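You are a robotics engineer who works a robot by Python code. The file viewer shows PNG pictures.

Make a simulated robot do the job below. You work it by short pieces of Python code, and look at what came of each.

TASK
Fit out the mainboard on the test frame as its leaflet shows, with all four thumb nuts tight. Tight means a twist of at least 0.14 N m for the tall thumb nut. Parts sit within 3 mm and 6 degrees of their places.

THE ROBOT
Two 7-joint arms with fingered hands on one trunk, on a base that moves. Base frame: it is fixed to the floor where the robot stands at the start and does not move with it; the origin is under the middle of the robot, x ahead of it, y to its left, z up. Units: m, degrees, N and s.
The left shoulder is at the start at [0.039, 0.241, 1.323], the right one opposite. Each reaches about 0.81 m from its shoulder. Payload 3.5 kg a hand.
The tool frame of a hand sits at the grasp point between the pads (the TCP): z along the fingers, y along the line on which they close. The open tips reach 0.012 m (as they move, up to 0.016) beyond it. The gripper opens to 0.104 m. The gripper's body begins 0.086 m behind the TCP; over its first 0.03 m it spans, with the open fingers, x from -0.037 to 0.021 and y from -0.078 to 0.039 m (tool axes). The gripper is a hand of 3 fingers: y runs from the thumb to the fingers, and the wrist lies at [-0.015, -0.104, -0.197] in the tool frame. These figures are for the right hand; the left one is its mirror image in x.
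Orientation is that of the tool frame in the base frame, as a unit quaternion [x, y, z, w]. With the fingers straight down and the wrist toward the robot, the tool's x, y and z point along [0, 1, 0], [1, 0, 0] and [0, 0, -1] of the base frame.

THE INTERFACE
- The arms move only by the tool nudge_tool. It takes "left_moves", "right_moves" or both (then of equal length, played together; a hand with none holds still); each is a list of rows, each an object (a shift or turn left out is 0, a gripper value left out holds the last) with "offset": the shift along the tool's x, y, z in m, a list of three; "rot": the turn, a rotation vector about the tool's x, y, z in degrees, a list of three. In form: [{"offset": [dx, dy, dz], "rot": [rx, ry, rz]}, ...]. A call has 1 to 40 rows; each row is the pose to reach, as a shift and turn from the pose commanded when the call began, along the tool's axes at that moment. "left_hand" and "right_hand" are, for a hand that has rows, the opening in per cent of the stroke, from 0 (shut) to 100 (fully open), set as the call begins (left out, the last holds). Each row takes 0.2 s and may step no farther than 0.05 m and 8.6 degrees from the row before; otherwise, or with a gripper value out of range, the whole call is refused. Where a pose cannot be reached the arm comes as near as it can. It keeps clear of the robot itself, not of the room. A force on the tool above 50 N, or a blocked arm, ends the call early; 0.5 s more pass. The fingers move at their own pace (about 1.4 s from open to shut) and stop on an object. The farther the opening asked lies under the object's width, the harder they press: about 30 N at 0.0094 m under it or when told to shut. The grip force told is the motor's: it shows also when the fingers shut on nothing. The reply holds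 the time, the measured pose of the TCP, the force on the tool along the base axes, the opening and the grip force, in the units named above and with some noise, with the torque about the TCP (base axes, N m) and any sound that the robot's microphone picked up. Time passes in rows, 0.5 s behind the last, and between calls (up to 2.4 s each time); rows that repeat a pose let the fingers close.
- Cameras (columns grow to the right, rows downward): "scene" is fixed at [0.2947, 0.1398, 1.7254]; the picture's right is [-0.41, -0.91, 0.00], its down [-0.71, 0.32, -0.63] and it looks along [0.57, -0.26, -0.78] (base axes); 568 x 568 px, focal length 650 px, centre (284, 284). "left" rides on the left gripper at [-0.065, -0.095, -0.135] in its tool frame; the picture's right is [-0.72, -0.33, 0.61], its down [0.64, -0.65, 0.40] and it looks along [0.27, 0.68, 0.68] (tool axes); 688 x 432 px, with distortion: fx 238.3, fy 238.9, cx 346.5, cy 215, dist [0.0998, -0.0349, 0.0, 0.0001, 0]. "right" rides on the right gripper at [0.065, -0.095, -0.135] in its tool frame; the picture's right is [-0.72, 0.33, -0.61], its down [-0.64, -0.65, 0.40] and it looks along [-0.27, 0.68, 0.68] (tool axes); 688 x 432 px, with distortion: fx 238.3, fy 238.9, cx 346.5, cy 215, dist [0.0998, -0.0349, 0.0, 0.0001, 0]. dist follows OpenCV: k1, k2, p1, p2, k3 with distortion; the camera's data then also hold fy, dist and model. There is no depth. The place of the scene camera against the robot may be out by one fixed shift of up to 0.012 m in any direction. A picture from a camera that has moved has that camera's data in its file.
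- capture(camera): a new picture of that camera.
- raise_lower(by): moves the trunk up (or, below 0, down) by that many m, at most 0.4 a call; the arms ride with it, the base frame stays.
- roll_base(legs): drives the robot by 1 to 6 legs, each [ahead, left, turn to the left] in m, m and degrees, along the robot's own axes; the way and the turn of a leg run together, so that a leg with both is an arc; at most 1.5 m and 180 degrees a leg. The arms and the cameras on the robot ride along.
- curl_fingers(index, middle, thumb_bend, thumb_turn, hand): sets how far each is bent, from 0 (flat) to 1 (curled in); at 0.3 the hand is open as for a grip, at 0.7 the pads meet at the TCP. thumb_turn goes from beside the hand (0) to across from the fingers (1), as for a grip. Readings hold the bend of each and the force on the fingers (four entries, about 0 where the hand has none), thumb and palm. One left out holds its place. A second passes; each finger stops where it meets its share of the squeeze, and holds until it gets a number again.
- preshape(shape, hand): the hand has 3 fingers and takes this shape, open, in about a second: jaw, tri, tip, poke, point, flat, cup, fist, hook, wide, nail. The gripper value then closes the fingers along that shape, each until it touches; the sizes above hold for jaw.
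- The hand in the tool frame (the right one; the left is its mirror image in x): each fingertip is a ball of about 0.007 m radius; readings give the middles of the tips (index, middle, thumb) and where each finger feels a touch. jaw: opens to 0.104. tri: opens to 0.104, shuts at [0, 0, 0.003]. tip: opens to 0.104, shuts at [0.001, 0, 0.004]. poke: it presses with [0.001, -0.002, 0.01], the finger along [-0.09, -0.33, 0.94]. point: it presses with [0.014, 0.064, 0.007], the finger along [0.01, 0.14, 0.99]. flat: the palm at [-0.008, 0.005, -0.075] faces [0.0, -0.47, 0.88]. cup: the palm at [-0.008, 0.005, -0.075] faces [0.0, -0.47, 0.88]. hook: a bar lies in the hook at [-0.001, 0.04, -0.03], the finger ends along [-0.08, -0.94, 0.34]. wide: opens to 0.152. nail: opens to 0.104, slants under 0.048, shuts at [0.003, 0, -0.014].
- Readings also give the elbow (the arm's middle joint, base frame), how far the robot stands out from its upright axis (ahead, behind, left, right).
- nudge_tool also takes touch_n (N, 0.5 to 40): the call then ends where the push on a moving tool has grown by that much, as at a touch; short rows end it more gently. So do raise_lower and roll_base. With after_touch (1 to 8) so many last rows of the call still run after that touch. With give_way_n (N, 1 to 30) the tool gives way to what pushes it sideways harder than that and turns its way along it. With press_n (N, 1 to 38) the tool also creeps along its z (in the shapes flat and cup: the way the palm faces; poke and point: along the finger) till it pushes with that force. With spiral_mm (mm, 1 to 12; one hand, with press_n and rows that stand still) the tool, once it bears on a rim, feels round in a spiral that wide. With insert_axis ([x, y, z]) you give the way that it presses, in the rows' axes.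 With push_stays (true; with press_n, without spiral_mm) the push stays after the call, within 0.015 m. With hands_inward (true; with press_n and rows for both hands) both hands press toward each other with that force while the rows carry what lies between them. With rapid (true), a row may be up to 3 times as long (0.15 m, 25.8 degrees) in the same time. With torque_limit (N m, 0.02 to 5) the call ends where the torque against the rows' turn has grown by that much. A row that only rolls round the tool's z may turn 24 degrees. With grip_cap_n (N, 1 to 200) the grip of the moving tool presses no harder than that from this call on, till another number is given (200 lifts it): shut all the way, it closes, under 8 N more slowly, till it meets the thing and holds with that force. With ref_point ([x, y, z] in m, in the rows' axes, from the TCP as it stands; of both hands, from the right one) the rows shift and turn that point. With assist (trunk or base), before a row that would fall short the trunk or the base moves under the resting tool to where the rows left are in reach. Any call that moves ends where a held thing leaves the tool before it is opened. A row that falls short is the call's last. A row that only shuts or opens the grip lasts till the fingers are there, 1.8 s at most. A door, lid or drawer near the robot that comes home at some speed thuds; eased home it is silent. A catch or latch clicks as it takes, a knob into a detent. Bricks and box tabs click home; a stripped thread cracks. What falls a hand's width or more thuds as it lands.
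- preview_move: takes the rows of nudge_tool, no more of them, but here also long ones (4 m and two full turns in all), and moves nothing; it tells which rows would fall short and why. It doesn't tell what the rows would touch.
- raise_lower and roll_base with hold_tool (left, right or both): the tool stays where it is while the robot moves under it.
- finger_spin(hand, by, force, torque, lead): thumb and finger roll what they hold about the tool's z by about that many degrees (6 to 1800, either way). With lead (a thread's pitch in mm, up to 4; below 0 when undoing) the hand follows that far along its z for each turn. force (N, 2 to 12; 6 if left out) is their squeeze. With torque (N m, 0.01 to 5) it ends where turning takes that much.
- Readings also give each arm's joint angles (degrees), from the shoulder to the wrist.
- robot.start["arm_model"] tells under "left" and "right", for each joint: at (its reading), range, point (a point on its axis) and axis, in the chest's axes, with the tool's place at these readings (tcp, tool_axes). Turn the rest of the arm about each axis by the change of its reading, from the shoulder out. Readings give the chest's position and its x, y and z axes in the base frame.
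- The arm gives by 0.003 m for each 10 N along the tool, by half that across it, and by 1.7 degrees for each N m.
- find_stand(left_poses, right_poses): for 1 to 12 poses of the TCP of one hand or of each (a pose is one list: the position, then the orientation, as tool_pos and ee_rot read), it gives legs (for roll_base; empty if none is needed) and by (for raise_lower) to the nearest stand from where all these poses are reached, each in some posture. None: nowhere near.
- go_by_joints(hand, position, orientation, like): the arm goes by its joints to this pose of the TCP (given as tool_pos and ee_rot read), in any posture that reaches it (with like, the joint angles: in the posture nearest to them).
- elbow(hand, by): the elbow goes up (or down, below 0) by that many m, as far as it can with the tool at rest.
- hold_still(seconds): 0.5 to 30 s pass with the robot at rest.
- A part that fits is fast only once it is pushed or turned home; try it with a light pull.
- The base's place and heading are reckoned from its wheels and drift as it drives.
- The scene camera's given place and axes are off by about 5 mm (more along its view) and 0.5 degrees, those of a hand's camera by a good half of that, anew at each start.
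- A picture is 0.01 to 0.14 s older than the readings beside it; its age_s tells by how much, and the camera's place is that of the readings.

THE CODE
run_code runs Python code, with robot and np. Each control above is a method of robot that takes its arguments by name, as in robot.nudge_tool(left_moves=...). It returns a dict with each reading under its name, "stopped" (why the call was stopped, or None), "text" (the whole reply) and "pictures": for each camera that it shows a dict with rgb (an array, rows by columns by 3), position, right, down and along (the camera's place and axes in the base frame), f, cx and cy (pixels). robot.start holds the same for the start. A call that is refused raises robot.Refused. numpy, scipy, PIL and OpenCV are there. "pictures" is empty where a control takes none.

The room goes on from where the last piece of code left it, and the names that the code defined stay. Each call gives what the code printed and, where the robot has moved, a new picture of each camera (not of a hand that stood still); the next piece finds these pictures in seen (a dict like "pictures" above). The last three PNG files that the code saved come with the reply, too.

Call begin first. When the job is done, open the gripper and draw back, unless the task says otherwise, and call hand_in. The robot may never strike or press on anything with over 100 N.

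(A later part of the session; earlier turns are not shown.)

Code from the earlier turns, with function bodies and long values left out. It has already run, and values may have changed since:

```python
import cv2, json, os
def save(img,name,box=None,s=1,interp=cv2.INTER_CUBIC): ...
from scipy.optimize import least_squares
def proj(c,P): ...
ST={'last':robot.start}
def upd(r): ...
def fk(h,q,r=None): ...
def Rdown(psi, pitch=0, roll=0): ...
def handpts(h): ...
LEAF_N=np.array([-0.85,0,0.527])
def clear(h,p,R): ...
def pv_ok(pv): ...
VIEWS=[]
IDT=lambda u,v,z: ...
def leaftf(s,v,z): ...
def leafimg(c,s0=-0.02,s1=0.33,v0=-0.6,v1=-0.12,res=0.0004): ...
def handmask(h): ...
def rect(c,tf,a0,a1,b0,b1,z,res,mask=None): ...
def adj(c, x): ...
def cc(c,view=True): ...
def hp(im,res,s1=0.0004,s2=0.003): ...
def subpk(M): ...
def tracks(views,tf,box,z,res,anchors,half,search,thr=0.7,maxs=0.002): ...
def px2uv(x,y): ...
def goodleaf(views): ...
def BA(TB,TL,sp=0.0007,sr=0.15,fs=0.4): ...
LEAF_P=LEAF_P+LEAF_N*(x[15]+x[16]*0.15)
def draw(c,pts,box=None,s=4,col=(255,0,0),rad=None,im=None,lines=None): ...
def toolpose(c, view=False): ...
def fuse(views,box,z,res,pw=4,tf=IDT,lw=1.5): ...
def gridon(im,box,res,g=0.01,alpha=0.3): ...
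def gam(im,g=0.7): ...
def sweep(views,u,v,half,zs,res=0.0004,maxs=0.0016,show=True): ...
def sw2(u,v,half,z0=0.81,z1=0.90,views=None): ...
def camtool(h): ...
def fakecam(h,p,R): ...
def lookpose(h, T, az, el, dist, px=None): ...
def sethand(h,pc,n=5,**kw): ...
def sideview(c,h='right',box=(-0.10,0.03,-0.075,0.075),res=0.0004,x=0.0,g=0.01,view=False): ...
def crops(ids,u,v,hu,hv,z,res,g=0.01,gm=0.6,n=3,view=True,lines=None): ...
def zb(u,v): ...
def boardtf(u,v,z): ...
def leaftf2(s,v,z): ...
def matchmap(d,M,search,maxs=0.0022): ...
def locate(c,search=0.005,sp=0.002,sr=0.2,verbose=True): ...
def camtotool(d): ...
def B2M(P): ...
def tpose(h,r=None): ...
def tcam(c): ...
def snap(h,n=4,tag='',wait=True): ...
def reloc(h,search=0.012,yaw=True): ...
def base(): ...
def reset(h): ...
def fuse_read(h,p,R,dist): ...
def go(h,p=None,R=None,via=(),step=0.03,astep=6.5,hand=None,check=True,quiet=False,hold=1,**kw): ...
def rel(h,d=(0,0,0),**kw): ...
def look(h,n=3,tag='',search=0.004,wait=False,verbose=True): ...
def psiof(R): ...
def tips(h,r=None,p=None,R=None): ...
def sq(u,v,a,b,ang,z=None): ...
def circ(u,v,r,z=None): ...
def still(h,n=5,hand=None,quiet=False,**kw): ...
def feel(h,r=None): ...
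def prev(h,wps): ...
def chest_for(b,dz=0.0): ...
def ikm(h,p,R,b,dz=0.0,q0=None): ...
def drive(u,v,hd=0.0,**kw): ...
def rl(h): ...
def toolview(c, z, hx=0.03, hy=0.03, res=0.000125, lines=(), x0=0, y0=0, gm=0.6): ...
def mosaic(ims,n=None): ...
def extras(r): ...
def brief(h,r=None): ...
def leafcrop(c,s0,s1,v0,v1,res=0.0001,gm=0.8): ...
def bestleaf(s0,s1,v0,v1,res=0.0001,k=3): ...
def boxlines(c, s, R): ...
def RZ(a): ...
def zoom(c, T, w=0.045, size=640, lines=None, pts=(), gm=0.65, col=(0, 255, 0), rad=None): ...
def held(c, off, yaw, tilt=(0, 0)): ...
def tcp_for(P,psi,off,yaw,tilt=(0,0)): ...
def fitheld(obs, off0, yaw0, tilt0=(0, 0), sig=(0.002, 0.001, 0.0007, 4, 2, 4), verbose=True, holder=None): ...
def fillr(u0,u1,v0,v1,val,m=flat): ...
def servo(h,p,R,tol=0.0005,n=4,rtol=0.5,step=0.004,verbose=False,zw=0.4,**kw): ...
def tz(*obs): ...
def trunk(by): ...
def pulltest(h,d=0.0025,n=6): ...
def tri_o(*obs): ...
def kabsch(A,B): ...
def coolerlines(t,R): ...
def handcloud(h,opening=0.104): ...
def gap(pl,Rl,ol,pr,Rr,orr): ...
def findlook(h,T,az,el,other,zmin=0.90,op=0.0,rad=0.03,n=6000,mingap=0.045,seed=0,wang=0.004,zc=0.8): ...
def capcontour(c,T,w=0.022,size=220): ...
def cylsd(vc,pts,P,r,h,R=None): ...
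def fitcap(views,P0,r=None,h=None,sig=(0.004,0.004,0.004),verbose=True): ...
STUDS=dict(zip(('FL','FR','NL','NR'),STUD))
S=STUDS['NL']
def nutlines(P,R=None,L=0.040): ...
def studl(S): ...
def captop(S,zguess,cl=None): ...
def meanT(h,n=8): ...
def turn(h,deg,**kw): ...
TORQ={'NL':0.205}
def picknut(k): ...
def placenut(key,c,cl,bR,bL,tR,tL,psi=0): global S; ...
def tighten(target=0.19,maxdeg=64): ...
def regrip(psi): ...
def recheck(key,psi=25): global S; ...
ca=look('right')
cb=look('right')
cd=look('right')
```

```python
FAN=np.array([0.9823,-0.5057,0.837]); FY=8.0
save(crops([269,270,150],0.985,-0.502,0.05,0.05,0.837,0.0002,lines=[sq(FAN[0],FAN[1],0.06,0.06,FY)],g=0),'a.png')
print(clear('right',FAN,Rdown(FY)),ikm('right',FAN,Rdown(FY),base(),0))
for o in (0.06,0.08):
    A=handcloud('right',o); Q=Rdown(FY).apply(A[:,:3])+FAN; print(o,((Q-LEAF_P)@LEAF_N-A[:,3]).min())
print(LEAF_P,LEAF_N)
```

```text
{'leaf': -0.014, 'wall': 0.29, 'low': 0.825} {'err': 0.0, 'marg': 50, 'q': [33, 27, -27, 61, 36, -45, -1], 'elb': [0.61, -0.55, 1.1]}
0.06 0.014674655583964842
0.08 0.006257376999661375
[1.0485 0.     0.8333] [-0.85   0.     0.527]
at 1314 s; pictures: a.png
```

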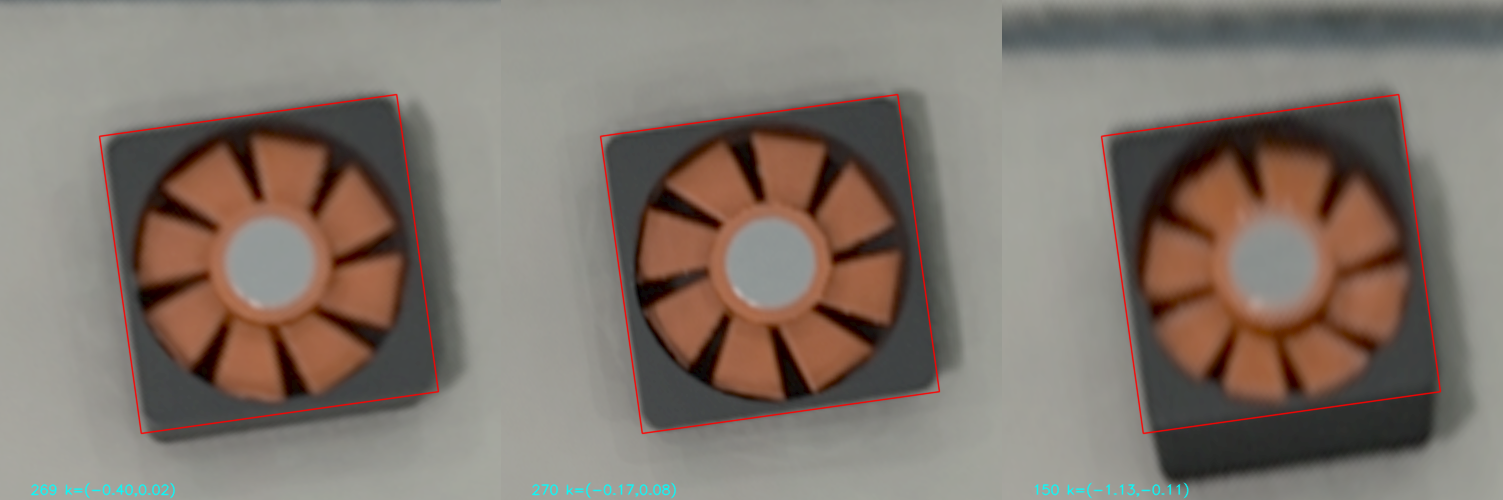

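```python
FAN=np.array([0.9823,-0.5059,0.837])
r=go('right',[0.96,-0.52,0.94],Rdown(FY),quiet=True)
r=upd(robot.preshape(shape='jaw',hand='right')); r=still('right',4,hand=68,grip_cap_n=12); c=look('right')
r=go('right',FAN+[0,0,0.025],Rdown(FY),via=[(FAN+[0,0,0.06],Rdown(FY))],step=0.015); c1=look('right')
c2=servo('right',FAN+[0,0,0.018],Rdown(FY),tol=0.0007,n=3)
L=boxlines(FAN,(0.06,0.06,0.015),RZ(FY))
save(mosaic([zoom(c2,FAN,0.065,700,L,pts=tips('right'),rad=0.007)]),'a.png'); print(tips('right'))
```

```text
r p=[ 959.1 -519.2  939.5] psi=8.3 z=[-0.007 -0.001] F=[ 0.4 -0.1  0.4] T=[ 0.02  0.   -0.01] op=70.7 gf=0.1 elb=[ 0.59 -0.63  1.15] q=[35, 45, -36, 86, 44, -56, 16] meanF=[ 0.1 -0.  -0. ]
  tips [[5.7, 42.2, 4.2], [-10.9, 41.7, 3.9], [0.2, -44.1, 3.7]] ff [0.1, 0.0, 0.0, 0.1, 0.1, 0.0]
locate 271 r [8, 50] inl 55 med 0.08 dTCP mm [ 0.05  0.27 -0.56] drot [ 0.1  -0.14 -0.1 ]
  vis p [ 960.54 -519.62  939.64] est err [-0.98  0.11  0.03] psi 8.25 [-0.003   0.0029]
r p=[ 979.8 -506.1  862.9] psi=8.2 z=[-0.001 -0.006] F=[-1.  -0.4  0.2] T=[-0.01 -0.01 -0.02] op=70.7 gf=0.1 elb=[ 0.61 -0.59  1.12] q=[36, 35, -39, 68, 40, -44, 10]
locate 272 r [3, 29] inl 30 med 0.06 dTCP mm [ 1.97  1.26 -0.49] drot [ 0.03 -0.05  0.01]
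  vis p [ 981.97 -506.59  862.94] est err [-0.08  0.66 -0.79] psi 8.19 [ 0.0013 -0.0024]
servo 2 p [ 982.36 -505.9   855.04] err [0.06 0.   0.04] rot [-0.15 -0.07 -0.33] F [0.2 0.2 0.3]
[[ 1.0234 -0.4946  0.8509]
 [ 1.0251 -0.5111  0.8512]
 [ 0.9386 -0.5116  0.8513]]
at 1322 s; pictures: scene, right, a.png
```

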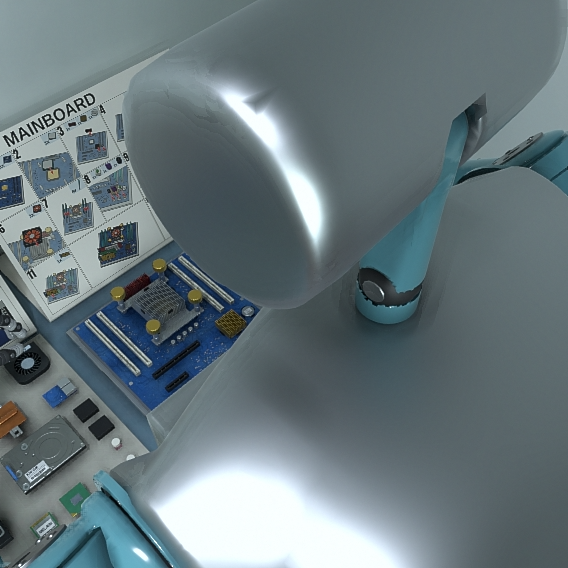

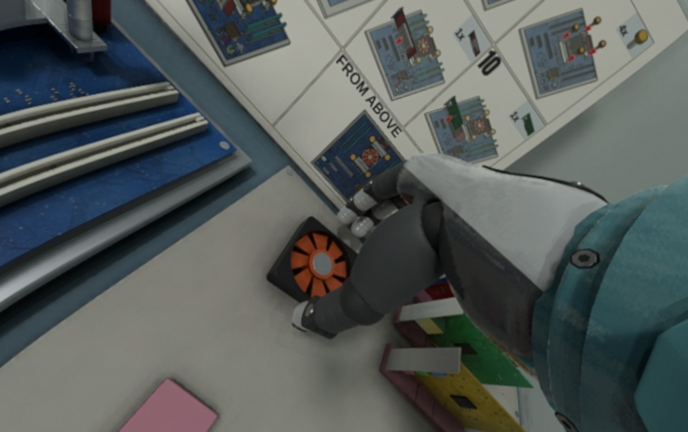

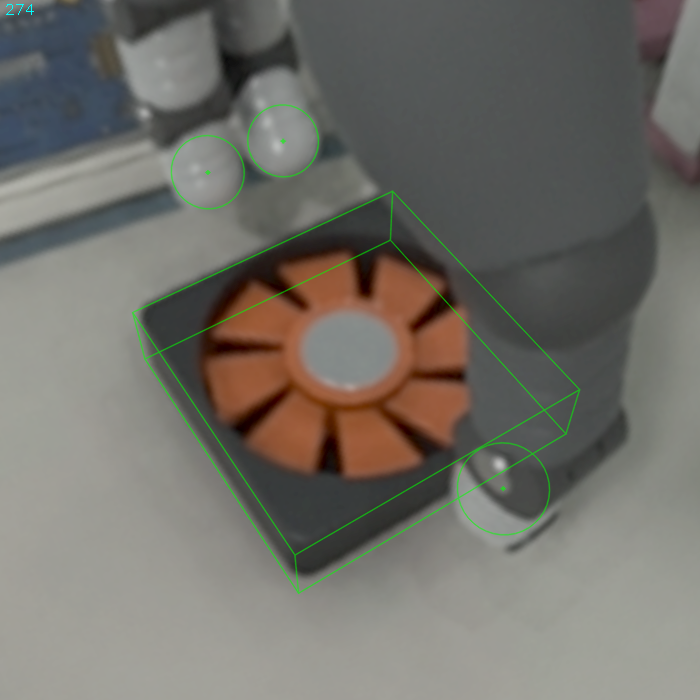

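```python
G=FAN+RZ(FY).apply([0.0008,0,-0.001])
r=go('right',G,Rdown(FY),step=0.003,touch_n=4,hold=0); c=look('right',verbose=False)
c=servo('right',G,Rdown(FY),tol=0.0006,n=2)
r=still('right',8,hand=0,grip_cap_n=14); cg=look('right')
r=rel('right',(0,0,0.012),step=0.003,touch_n=5,hold=0); ch=look('right')
p,R=camtotool(cc(cg)); off=R.inv().apply(FAN-p); print(off)
P,Rp=held(ch,off,0)
save(mosaic([zoom(cg,FAN,0.055,700,L),zoom(ch,P,0.055,700,boxlines(P,(0.06,0.06,0.015),Rp))]),'a.png')
```

```text
r p=[ 979.8 -504.9  836.3] psi=8.3 z=[-0.008  0.001] F=[-0.3 -0.2  0.3] T=[ 0.    0.   -0.03] op=70.7 gf=0.0 elb=[ 0.62 -0.57  1.12] q=[36, 33, -40, 61, 41, -40, 7]
servo 1 p [ 983.05 -505.58  835.99] err [-0.04  0.21 -0.01] rot [0.19 0.28 0.2 ] F [-0.2 -0.3  0.3]
r p=[ 981.1 -506.   836.3] psi=8.3 z=[-0.007  0.002] F=[-0.   0.2  0.5] T=[ 0.    0.01 -0.01] op=53.3 gf=13.4 elb=[ 0.62 -0.58  1.12] q=[36, 33, -40, 61, 42, -40, 7] {'right_touch': [[0.0053, 0.0291, 0.0037], [-0.011, 0.0298, 0.0029], [0.0006, -0.0317, 0.0033]]} meanF=[0.  0.2 0.1]
  tips [[6.6, 33.0, 4.3], [-10.6, 33.8, 3.5], [-0.5, -35.7, 3.7]] ff [8.5, 4.8, 0.0, 0.0, 13.4, 0.0]
locate 277 r [3, 22] inl 25 med 0.06 dTCP mm [-0.55 -0.04 -0.79] drot [ 0.11 -0.04 -0.04]
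  vis p [ 983.13 -505.59  836.12] est err [-0.09  0.01 -0.13] psi 8.20 [-0.0044  0.0035]
r p=[ 981.2 -506.   848.7] psi=8.4 z=[-0.007 -0.001] F=[ 0.4  0.7 -0.3] T=[-0.01  0.01  0.  ] op=53.3 gf=14.1 elb=[ 0.62 -0.58  1.12] q=[36, 34, -40, 63, 41, -42, 8] {'right_touch': [[0.0065, 0.0298, 0.0039], [-0.0114, 0.0291, 0.0047], [0.0001, -0.0314, 0.003]]}
locate 278 r [3, 23] inl 25 med 0.08 dTCP mm [1.7  1.16 0.4 ] drot [ 0.1  -0.06 -0.1 ]
  vis p [ 983.71 -506.3   847.46] est err [-0.73  0.68  0.71] psi 8.22 [-0.0037  0.0035]
[-0.0002 -0.0009 -0.0009]
at 1328 s; pictures: scene, right, a.png
```

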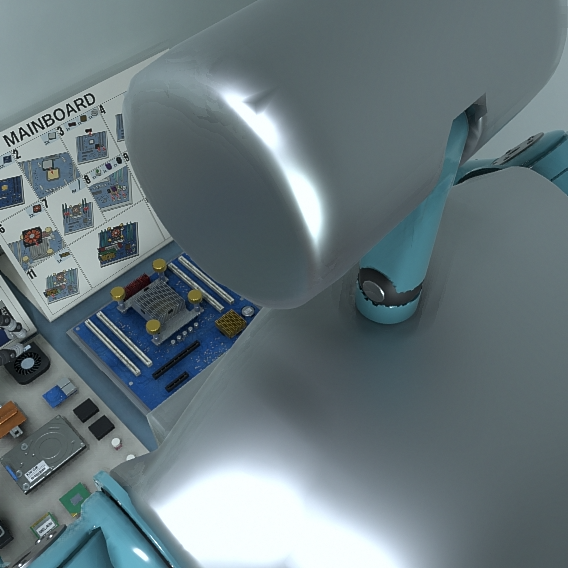

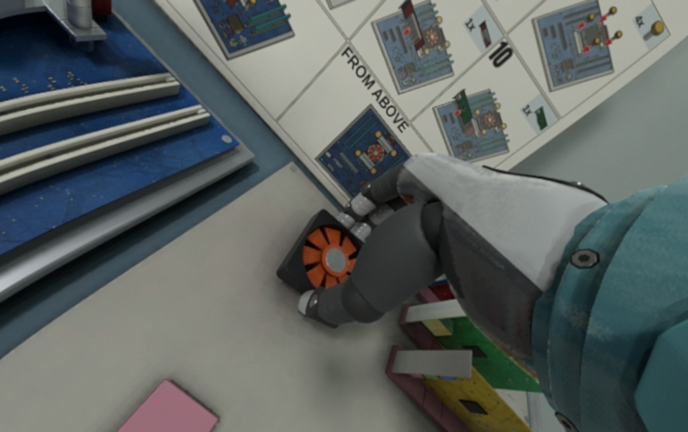

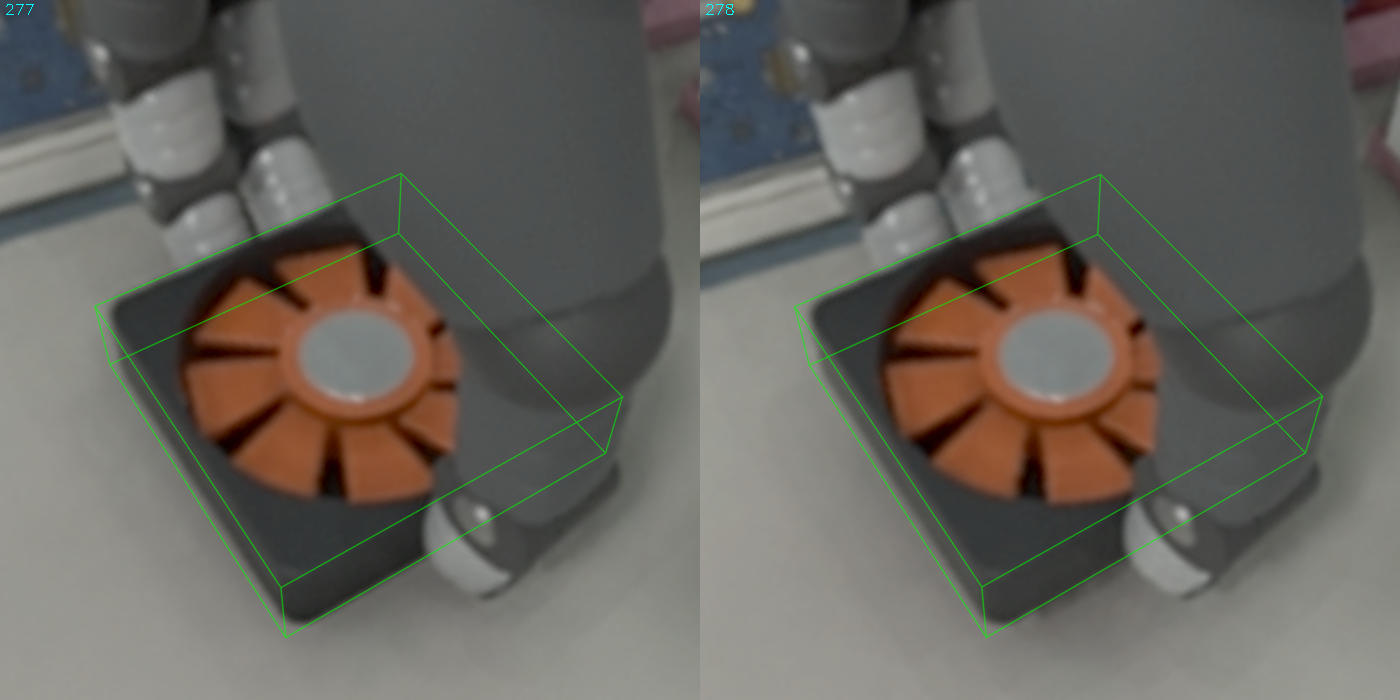

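```python
CC=np.array([0.9197,-0.2796,0.894])
r=go('right',CC+[0,0,0.03],Rdown(0.27),via=[([0.975,-0.5,0.90],Rdown(FY)),([0.95,-0.45,0.94],Rdown(4)),(CC+[0,0,0.046],Rdown(0.27))],step=0.02); c=look('right')
r=go('left',[0.969,-0.135,0.907],step=0.02); cl=look('left',4)
P,Rp=held(c,off,0); Lb=boxlines(P,(0.06,0.06,0.015),Rp)
save(mosaic([zoom(k,P-[0,0,0.007],0.05,800,Lb) for k in (c,cl)]),'a.png'); print(c['id'],cl['id'])
```

```text
r p=[ 916.3 -278.4  922.8] psi=0.4 z=[ 0.005 -0.004] F=[-0.4 -0.3 -0.5] T=[ 0.02 -0.02  0.03] op=53.2 gf=13.9 elb=[ 0.62 -0.5   1.08] q=[34, 17, -49, 95, 6, -78, 49] {'right_touch': [[0.0057, 0.0289, 0.0039], [-0.011, 0.0288, 0.0039], [0.0003, -0.0308, 0.0032]]}
locate 279 r [24, 45] inl 68 med 0.10 dTCP mm [ 1.15  0.08 -0.63] drot [ 0.05  0.05 -0.19]
  vis p [ 918.6  -279.01  923.83] est err [-0.77  0.07 -0.51] psi 0.17 [ 0.0052 -0.0044]
l p=[ 966.2 -133.8  909.9] psi=-40.2 z=[ 0.086 -0.637] F=[-0.4 -0.7 -0.1] T=[0.   0.03 0.  ] op=6.8 gf=0.0 elb=[0.63 0.1  1.08] q=[34, 10, -24, 50, 99, -48, -68] {'right_touch': [[0.0057, 0.0286, 0.0042], [-0.0113, 0.0288, 0.0044], [0.0004, -0.0311, 0.0022]]}
locate 280 l [8, 5] inl 13 med 0.17 dTCP mm [ 2.2  -0.35  0.11] drot [ 0.09  0.05 -0.16]
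  vis p [ 969.79 -134.52  907.45] est err [-1.19 -0.31 -0.06] psi -40.43 [ 0.0832 -0.6345]
279 280
at 1333 s; pictures: scene, right, left, a.png
```

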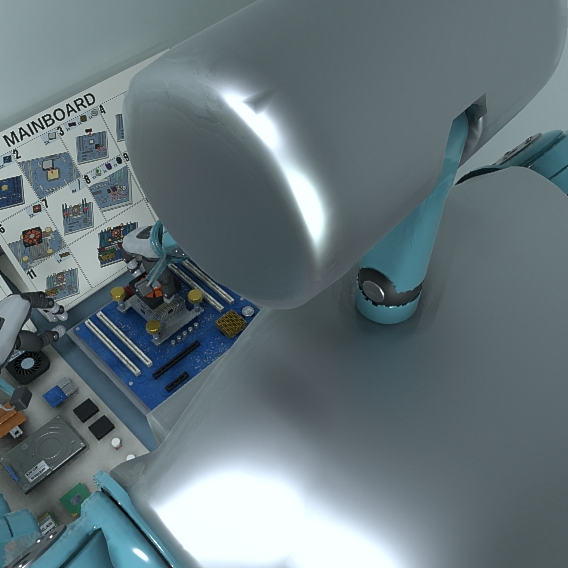

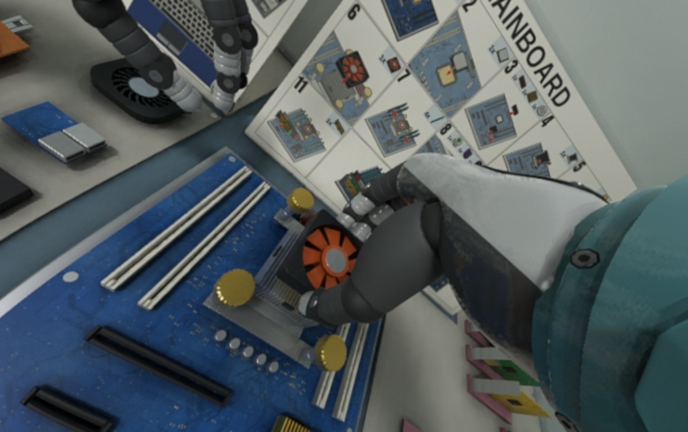

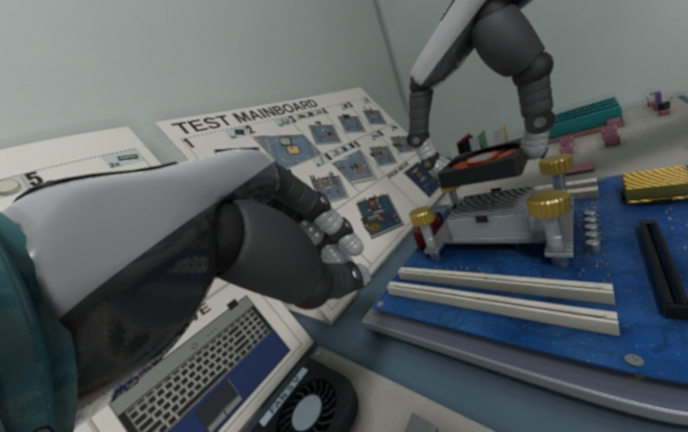

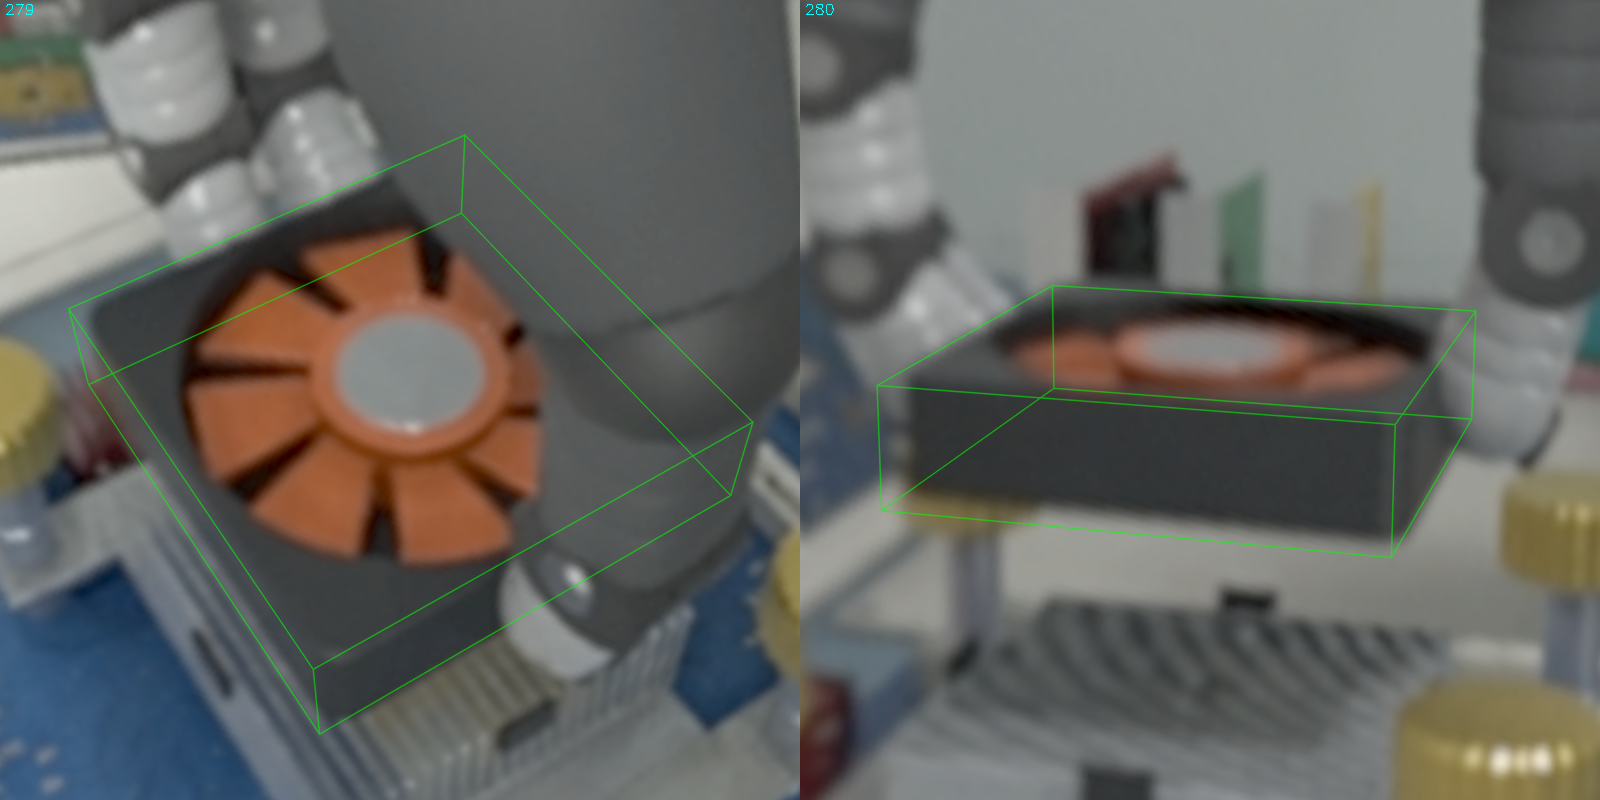

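```python
from scipy.ndimage import map_coordinates, gaussian_filter1d
def edgepts(c,A,B,n=14,rng=2.5,pol=0,gm=0.5,minG=1.5):
    # search the strongest colour edge next to the projected segment A-B (world); returns pixels found
    d=cc(c); key=('lin',c['id'],gm)
    if key not in ST: ST[key]=255*(c['rgb'].astype(np.float32)/255)**gm
    I=ST[key]; ts=(np.arange(n)+.5)/n; A=np.array(A); B=np.array(B); P=A+(B-A)*ts[:,None]
    q=proj(d,P); t=proj(d,P+(B-A)*1e-3)-q; t/=np.linalg.norm(t,axis=1)[:,None]; nr=np.c_[-t[:,1],t[:,0]]
    s=np.arange(-rng-1.5,rng+1.51,0.125); out=[]
    for k in range(n):
        pr=0
        for a in(-0.8,0,0.8):
            X=q[k]+nr[k]*s[:,None]+t[k]*a
            pr=pr+cv2.remap(I,X[None,:,0].astype(np.float32),X[None,:,1].astype(np.float32),cv2.INTER_CUBIC)[0]/3
        g=gaussian_filter1d(pr,3,axis=0,order=1)*8
        G=np.linalg.norm(g,axis=1)/1.73
        if pol: G=G*(np.sign(g.sum(1))==pol)
        m=np.abs(s)<=rng; i=np.argmax(np.where(m,G,-1))
        if G[i]<minG or abs(s[i])>rng-0.13: continue
        out.append((ts[k],q[k]+nr[k]*s[i],nr[k],G[i]))
    return out
def fitmodel(model,x0,sig,rngs=(2.5,1.5,1.2),verbose=True,n=12):
    # model(x) -> list of (view,A,B[,pol]) in the world
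    x=np.array(x0,float); x0=x.copy(); sig=np.array(sig,float)
    for rg in rngs:
        E=model(x); O=[edgepts(e[0],e[1],e[2],n,rg,e[3] if len(e)>3 else 0) for e in E]; D=[cc(e[0]) for e in E]
        def f(y,split=False):
            R_=[]
            for e,o,d in zip(model(y),O,D):
                if not o: R_.append(np.zeros(0)); continue
                ts=np.array([k[0] for k in o]); A=np.array(e[1]);B=np.array(e[2]); q=proj(d,A+(B-A)*ts[:,None])
                R_.append(((np.array([k[1] for k in o])-q)*np.array([k[2] for k in o])).sum(1))
            if split: return R_
            r=np.concatenate(R_)/0.35; r=np.sign(r)*np.sqrt(np.log1p(r*r))
            return np.r_[r,(y-x0)/sig]
        x=least_squares(f,x,x_scale=sig).x
    if verbose: print('edges (n,med,mad):',[(len(r),round(float(np.median(r)),2),round(float(np.median(np.abs(r-np.median(r)))),2)) if len(r) else 0 for r in f(x,True)])
    return x
def heldW(c,x):
    P,Rp=held(c,x[:3],x[3],x[4:6]); return lambda *m: P+Rp.apply(np.array(m,float))
def fanmodel(x):
    W=heldW(c,x); a=x[6]/2; h=x[7]
    return [(c,W(a,0.025,0),W(a,-0.015,0)),(c,W(0.024,a,-h),W(-0.024,a,-h)),(c,W(-a,0.025,-h),W(-a,0.008,-h)),(c,W(-a,0.025,0),W(-a,0.008,0)),(c,W(0.024,a,0),W(-0.024,a,0)),
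            (cl,W(0.024,a,-h),W(-0.024,a,-h)),(cl,W(0.024,a,0),W(-0.024,a,0)),(cl,W(0.024,-a,0),W(-0.024,-a,0)),(cl,W(a,0.024,0),W(a,0.0,0)),(cl,W(-a,0.024,-h),W(-a,0.005,-h))]
x=fitmodel(fanmodel,np.r_[off+[-0.0008,0,0],0,0,0,0.06,0.0145],[0.002,0.002,0.001,2,2,2,0.0005,0.001]); print(x[:3]*1e3,x[3:6],x[6:]*1e3)
P,Rp=held(c,x[:3],x[3],x[4:6]); Lb=boxlines(P,(x[6],x[6],x[7]),Rp)
save(mosaic([zoom(k,P-[0,0,0.007],0.05,800,Lb,gm=0.5) for k in (c,cl)]),'a.png')
```

```text
edges (n,med,mad): [(12, 0.05, 0.12), (11, -0.23, 0.11), (12, 0.04, 0.01), (11, 0.06, 0.01), (12, 0.16, 0.12), (12, 0.08, 0.12), (9, -0.3, 0.15), (9, 0.08, 0.14), (12, -0.07, 0.12), (12, -0.1, 0.01)]
[-0.7184 -2.0716 -0.87  ] [ 0.8216  1.2048 -0.861 ] [59.4501 13.6616]
at 1333 s; pictures: a.png
```

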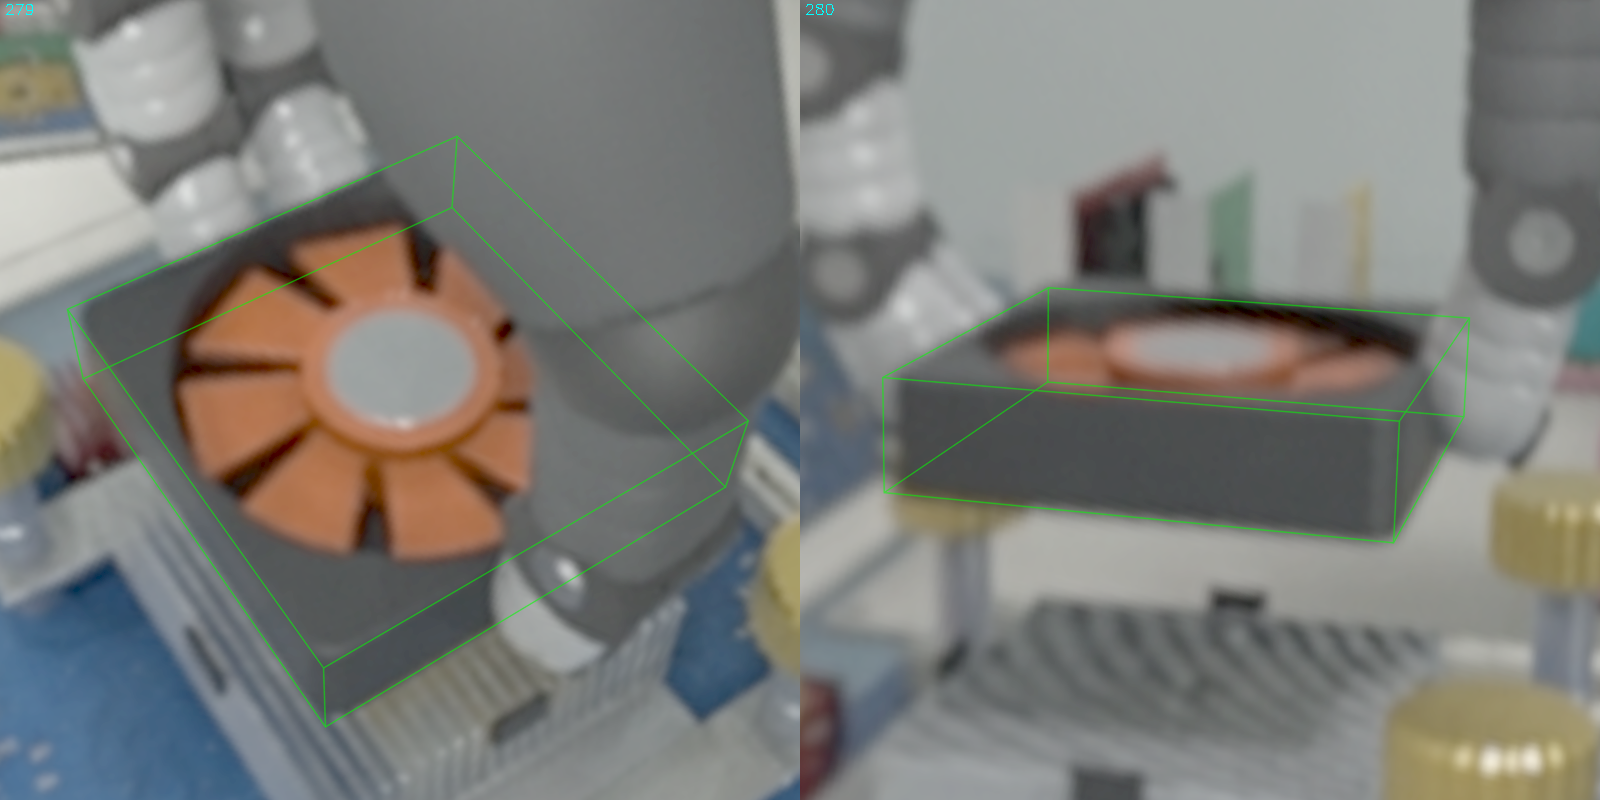

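```python
off,yaw,tilt=np.array([-0.0007,-0.0018,-0.0009]),0.7,(1.0,-0.6)
CC=np.array([0.9198,-0.2800,0.8935])
p,R=tcp_for(CC+[0,0,0.008],0.27,off,yaw,tilt)
r=go('right',p,R,step=0.004,touch_n=4,hold=0); look('right',verbose=False)
p,R=tcp_for(CC+[0,0,0.0048],0.27,off,yaw,tilt)
c=servo('right',p,R,tol=0.0004,n=5,rtol=0.4); cl=look('left',4,verbose=False)
P,Rp=held(c,off,yaw,tilt); Lb=boxlines(P,(0.06,0.06,0.0145),Rp)
save(mosaic([zoom(k,P-[0,0,0.012],0.05,800,None,gm=0.5) for k in (c,cl)]),'a.png'); print(P)
```

```text
r p=[ 919.4 -280.   898.8] psi=-0.2 z=[-0.011 -0.02 ] F=[ 0.2 -0.9 -0.2] T=[ 0.02  0.02 -0.01] op=53.2 gf=13.6 elb=[ 0.62 -0.49  1.08] q=[34, 16, -50, 90, 5, -75, 49] {'right_touch': [[0.0058, 0.0288, 0.004], [-0.0109, 0.0284, 0.0039], [-0.0004, -0.0313, 0.0029]]}
servo 3 p [ 921.74 -279.48  897.61] err [ 0.14 -0.15  0.24] rot [-0.13  0.07 -0.11] F [-0.3  0.1  0.9]
[ 0.9199 -0.2801  0.8985]
at 1337 s; pictures: scene, right, a.png
```

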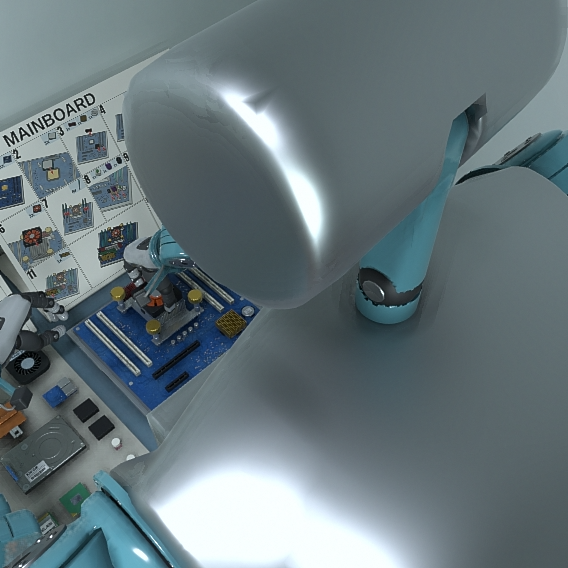

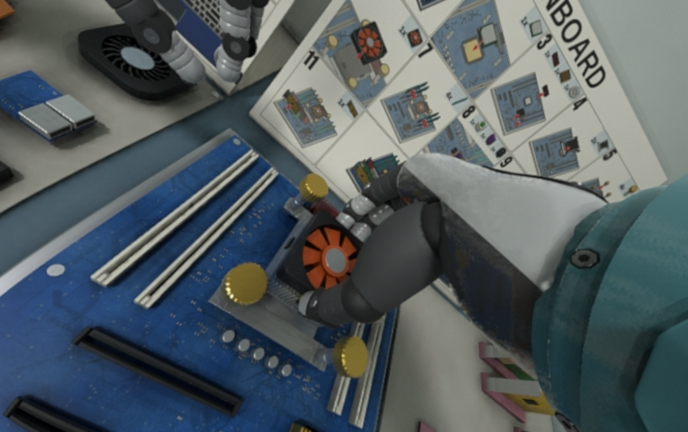

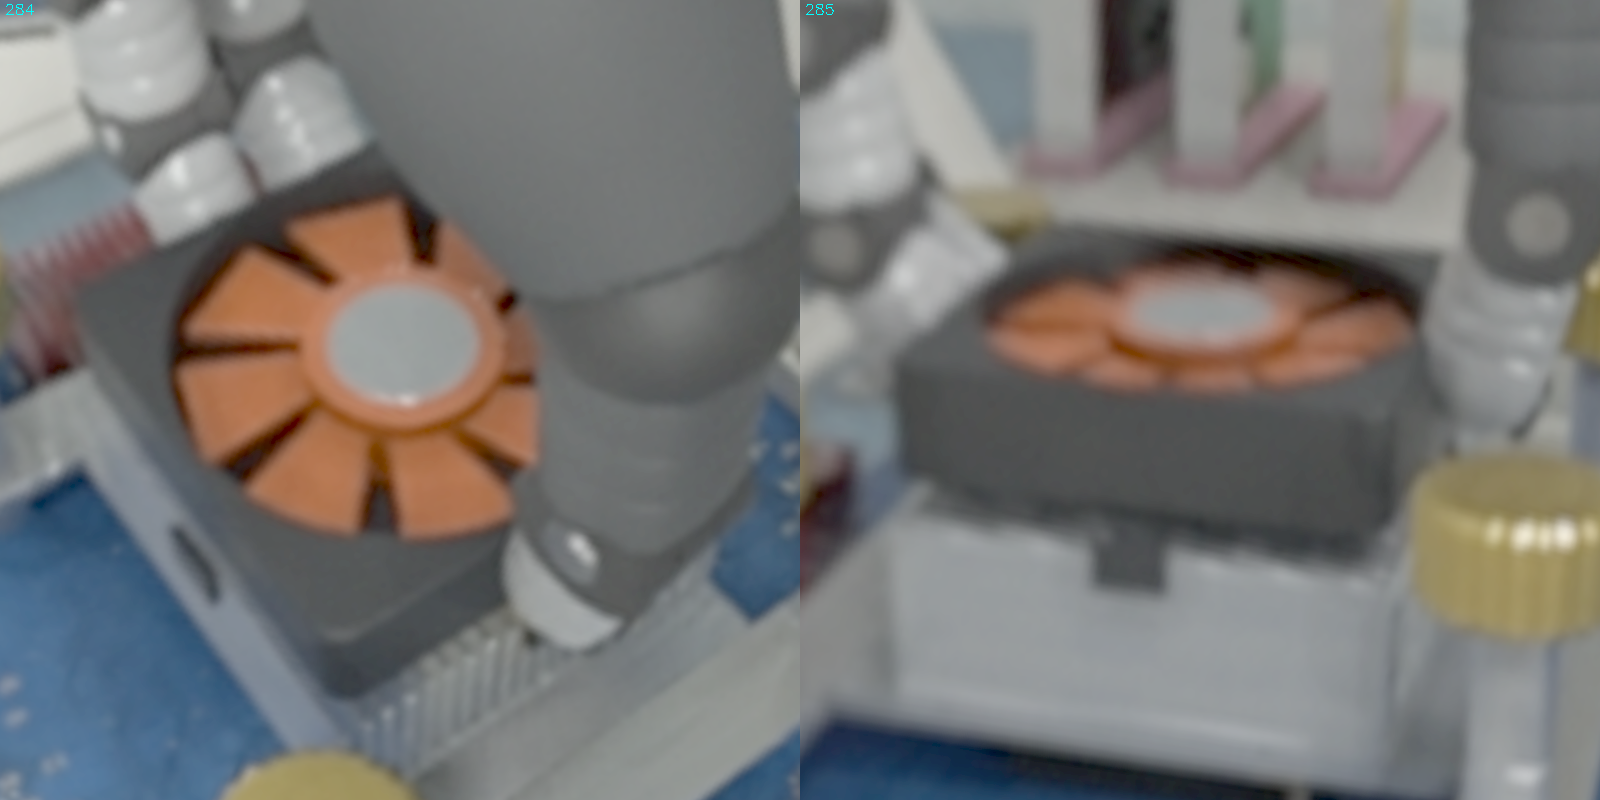

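```python
p,R=tcp_for(CC+[0,0,-0.003],0.27,off,yaw,tilt)
r=go('right',p,R,step=0.0006,touch_n=5,hold=0); c=look('right'); cl=look('left',4,verbose=False)
P,Rp=held(c,off,yaw,tilt); print(P)
save(mosaic([zoom(k,CC-[0,0,0.008],0.05,800,None,gm=0.5) for k in (c,cl)]),'a.png')
```

```text
r p=[ 919.9 -278.5  891.8] psi=-0.4 z=[-0.012 -0.021] F=[-0.8 -2.2  4.5] T=[-0.   -0.03  0.01] op=52.5 gf=13.6 elb=[ 0.62 -0.49  1.08] q=[33, 15, -50, 88, 4, -74, 50] {'right_touch': [[0.0061, 0.028, 0.0037], [-0.0112, 0.0281, 0.0039], [0.0002, -0.0318, 0.0027]], 'heard': 'snap'}
locate 286 r [24, 47] inl 71 med 0.10 dTCP mm [ 1.72 -1.02  0.67] drot [-0.03  0.04 -0.19]
  vis p [ 922.07 -278.87  890.99] est err [-0.61 -0.4  -1.24] psi -0.53 [-0.01   -0.0191]
[ 0.9203 -0.2795  0.8919]
at 1340 s; pictures: scene, right, a.png
```

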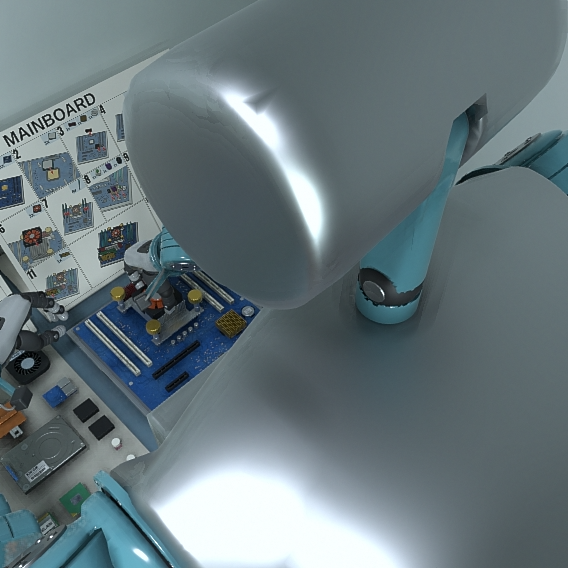

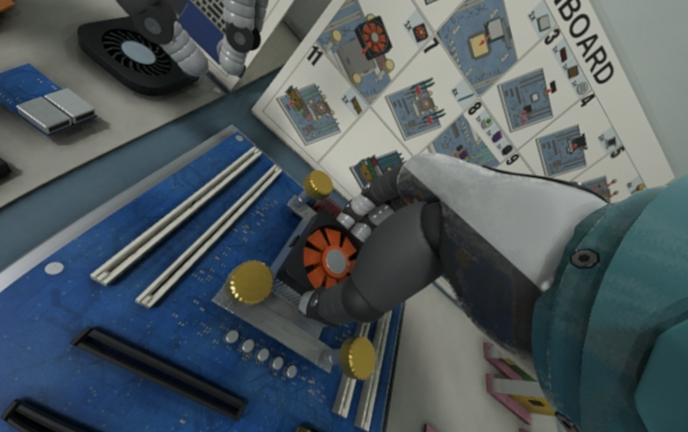

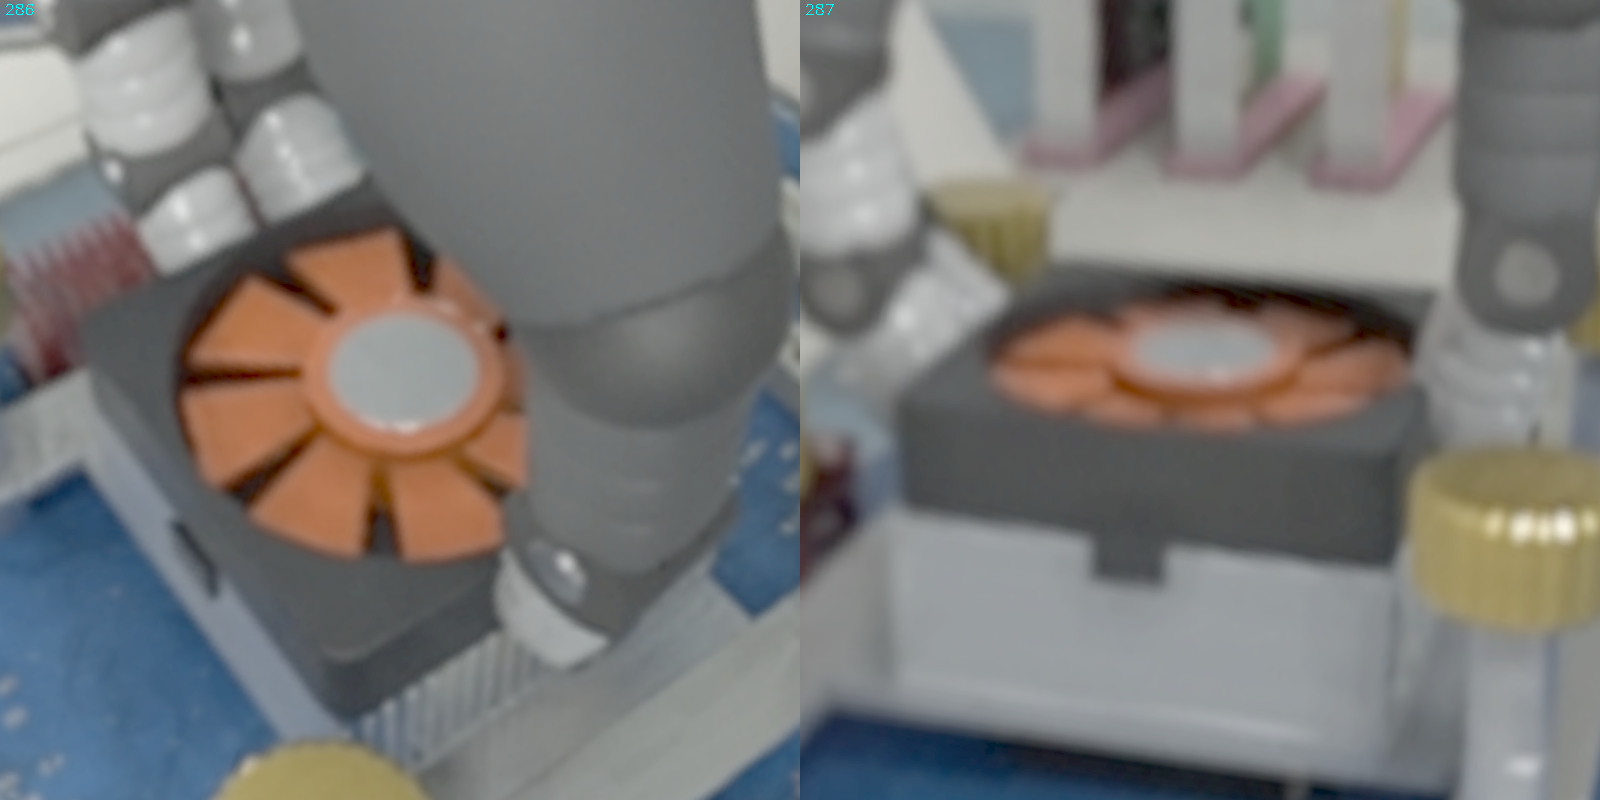

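```python
c=pulltest('right',0.004,5)
r=rel('right',(0,0,-0.001),step=0.001,quiet=True)
r=still('right',5,hand=68)
r=rel('right',(0,0,0.045),step=0.008,quiet=True); c=look('right')
r=rel('left',(-0.01,0.07,0.06),step=0.02,quiet=True); cl=look('left')
r=still('right',4,hand=25,quiet=True)
VS=[]
for p,ps in (([0.96,-0.30,0.935],10),([0.97,-0.42,0.92],0),([0.99,-0.44,0.92],10)):
    r=go('right',p,Rdown(ps),quiet=True); VS.append(look('right',4)['id'])
print(VS)
save(crops([VS[0],247,284],0.921,-0.192,0.08,0.03,0.849,0.00015,g=0.01),'a.png')
save(crops([VS[1],VS[2],268],0.921,-0.366,0.08,0.03,0.849,0.00015,g=0.01),'b.png')
```

```text
pull: rose 0.93 mm meanF [-0.2 -0.2 -4.4] None None
r p=[ 918.8 -277.1  893.4] psi=-0.4 z=[-0.013 -0.019] F=[ 0.1 -0.7  0. ] T=[-0.02  0.02 -0.01] op=71.9 gf=0.1 elb=[ 0.62 -0.49  1.08] q=[33, 15, -50, 89, 4, -74, 50] meanF=[ 0.3 -0.4 -0.9]
  tips [[5.8, 41.8, 4.2], [-10.2, 42.1, 4.2], [0.4, -44.0, 3.1]] ff [0.0, 0.1, 0.1, 0.1, 0.1, 0.1]
locate 289 r [25, 43] inl 67 med 0.10 dTCP mm [ 1.33 -0.56 -0.54] drot [-0.06  0.06 -0.1 ]
  vis p [ 922.36 -278.79  936.64] est err [-0.64 -0.46 -0.61] psi -0.56 [-0.0114 -0.0192]
locate 290 l [20, 3] inl 22 med 0.12 dTCP mm [ 1.28 -0.86 -1.22] drot [-0.01  0.08 -0.17]
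  vis p [958.11 -65.12 967.1 ] est err [0.7  0.23 0.77] psi -40.36 [ 0.0848 -0.6355]
locate 291 r [20, 42] inl 59 med 0.09 dTCP mm [0.49 0.94 0.04] drot [-0.03 -0.06 -0.19]
  vis p [ 959.09 -300.48  935.64] est err [ 0.37  0.61 -0.39] psi 10.11 [-0.0042  0.0013]
locate 292 r [13, 46] inl 56 med 0.09 dTCP mm [ 0.97 -0.91  0.14] drot [ 0.01 -0.05 -0.22]
  vis p [ 970.13 -419.64  918.46] est err [-0.95 -0.24  1.14] psi 0.13 [0.0076 0.0011]
locate 293 r [12, 45] inl 54 med 0.10 dTCP mm [ 0.92 -0.14  0.01] drot [ 0.12 -0.05 -0.13]
  vis p [ 991.33 -440.1   920.27] est err [-1.42  0.2  -0.23] psi 10.03 [-0.0017  0.0039]
[291, 292, 293]
at 1353 s; pictures: scene, right, left, a.png, b.png
```

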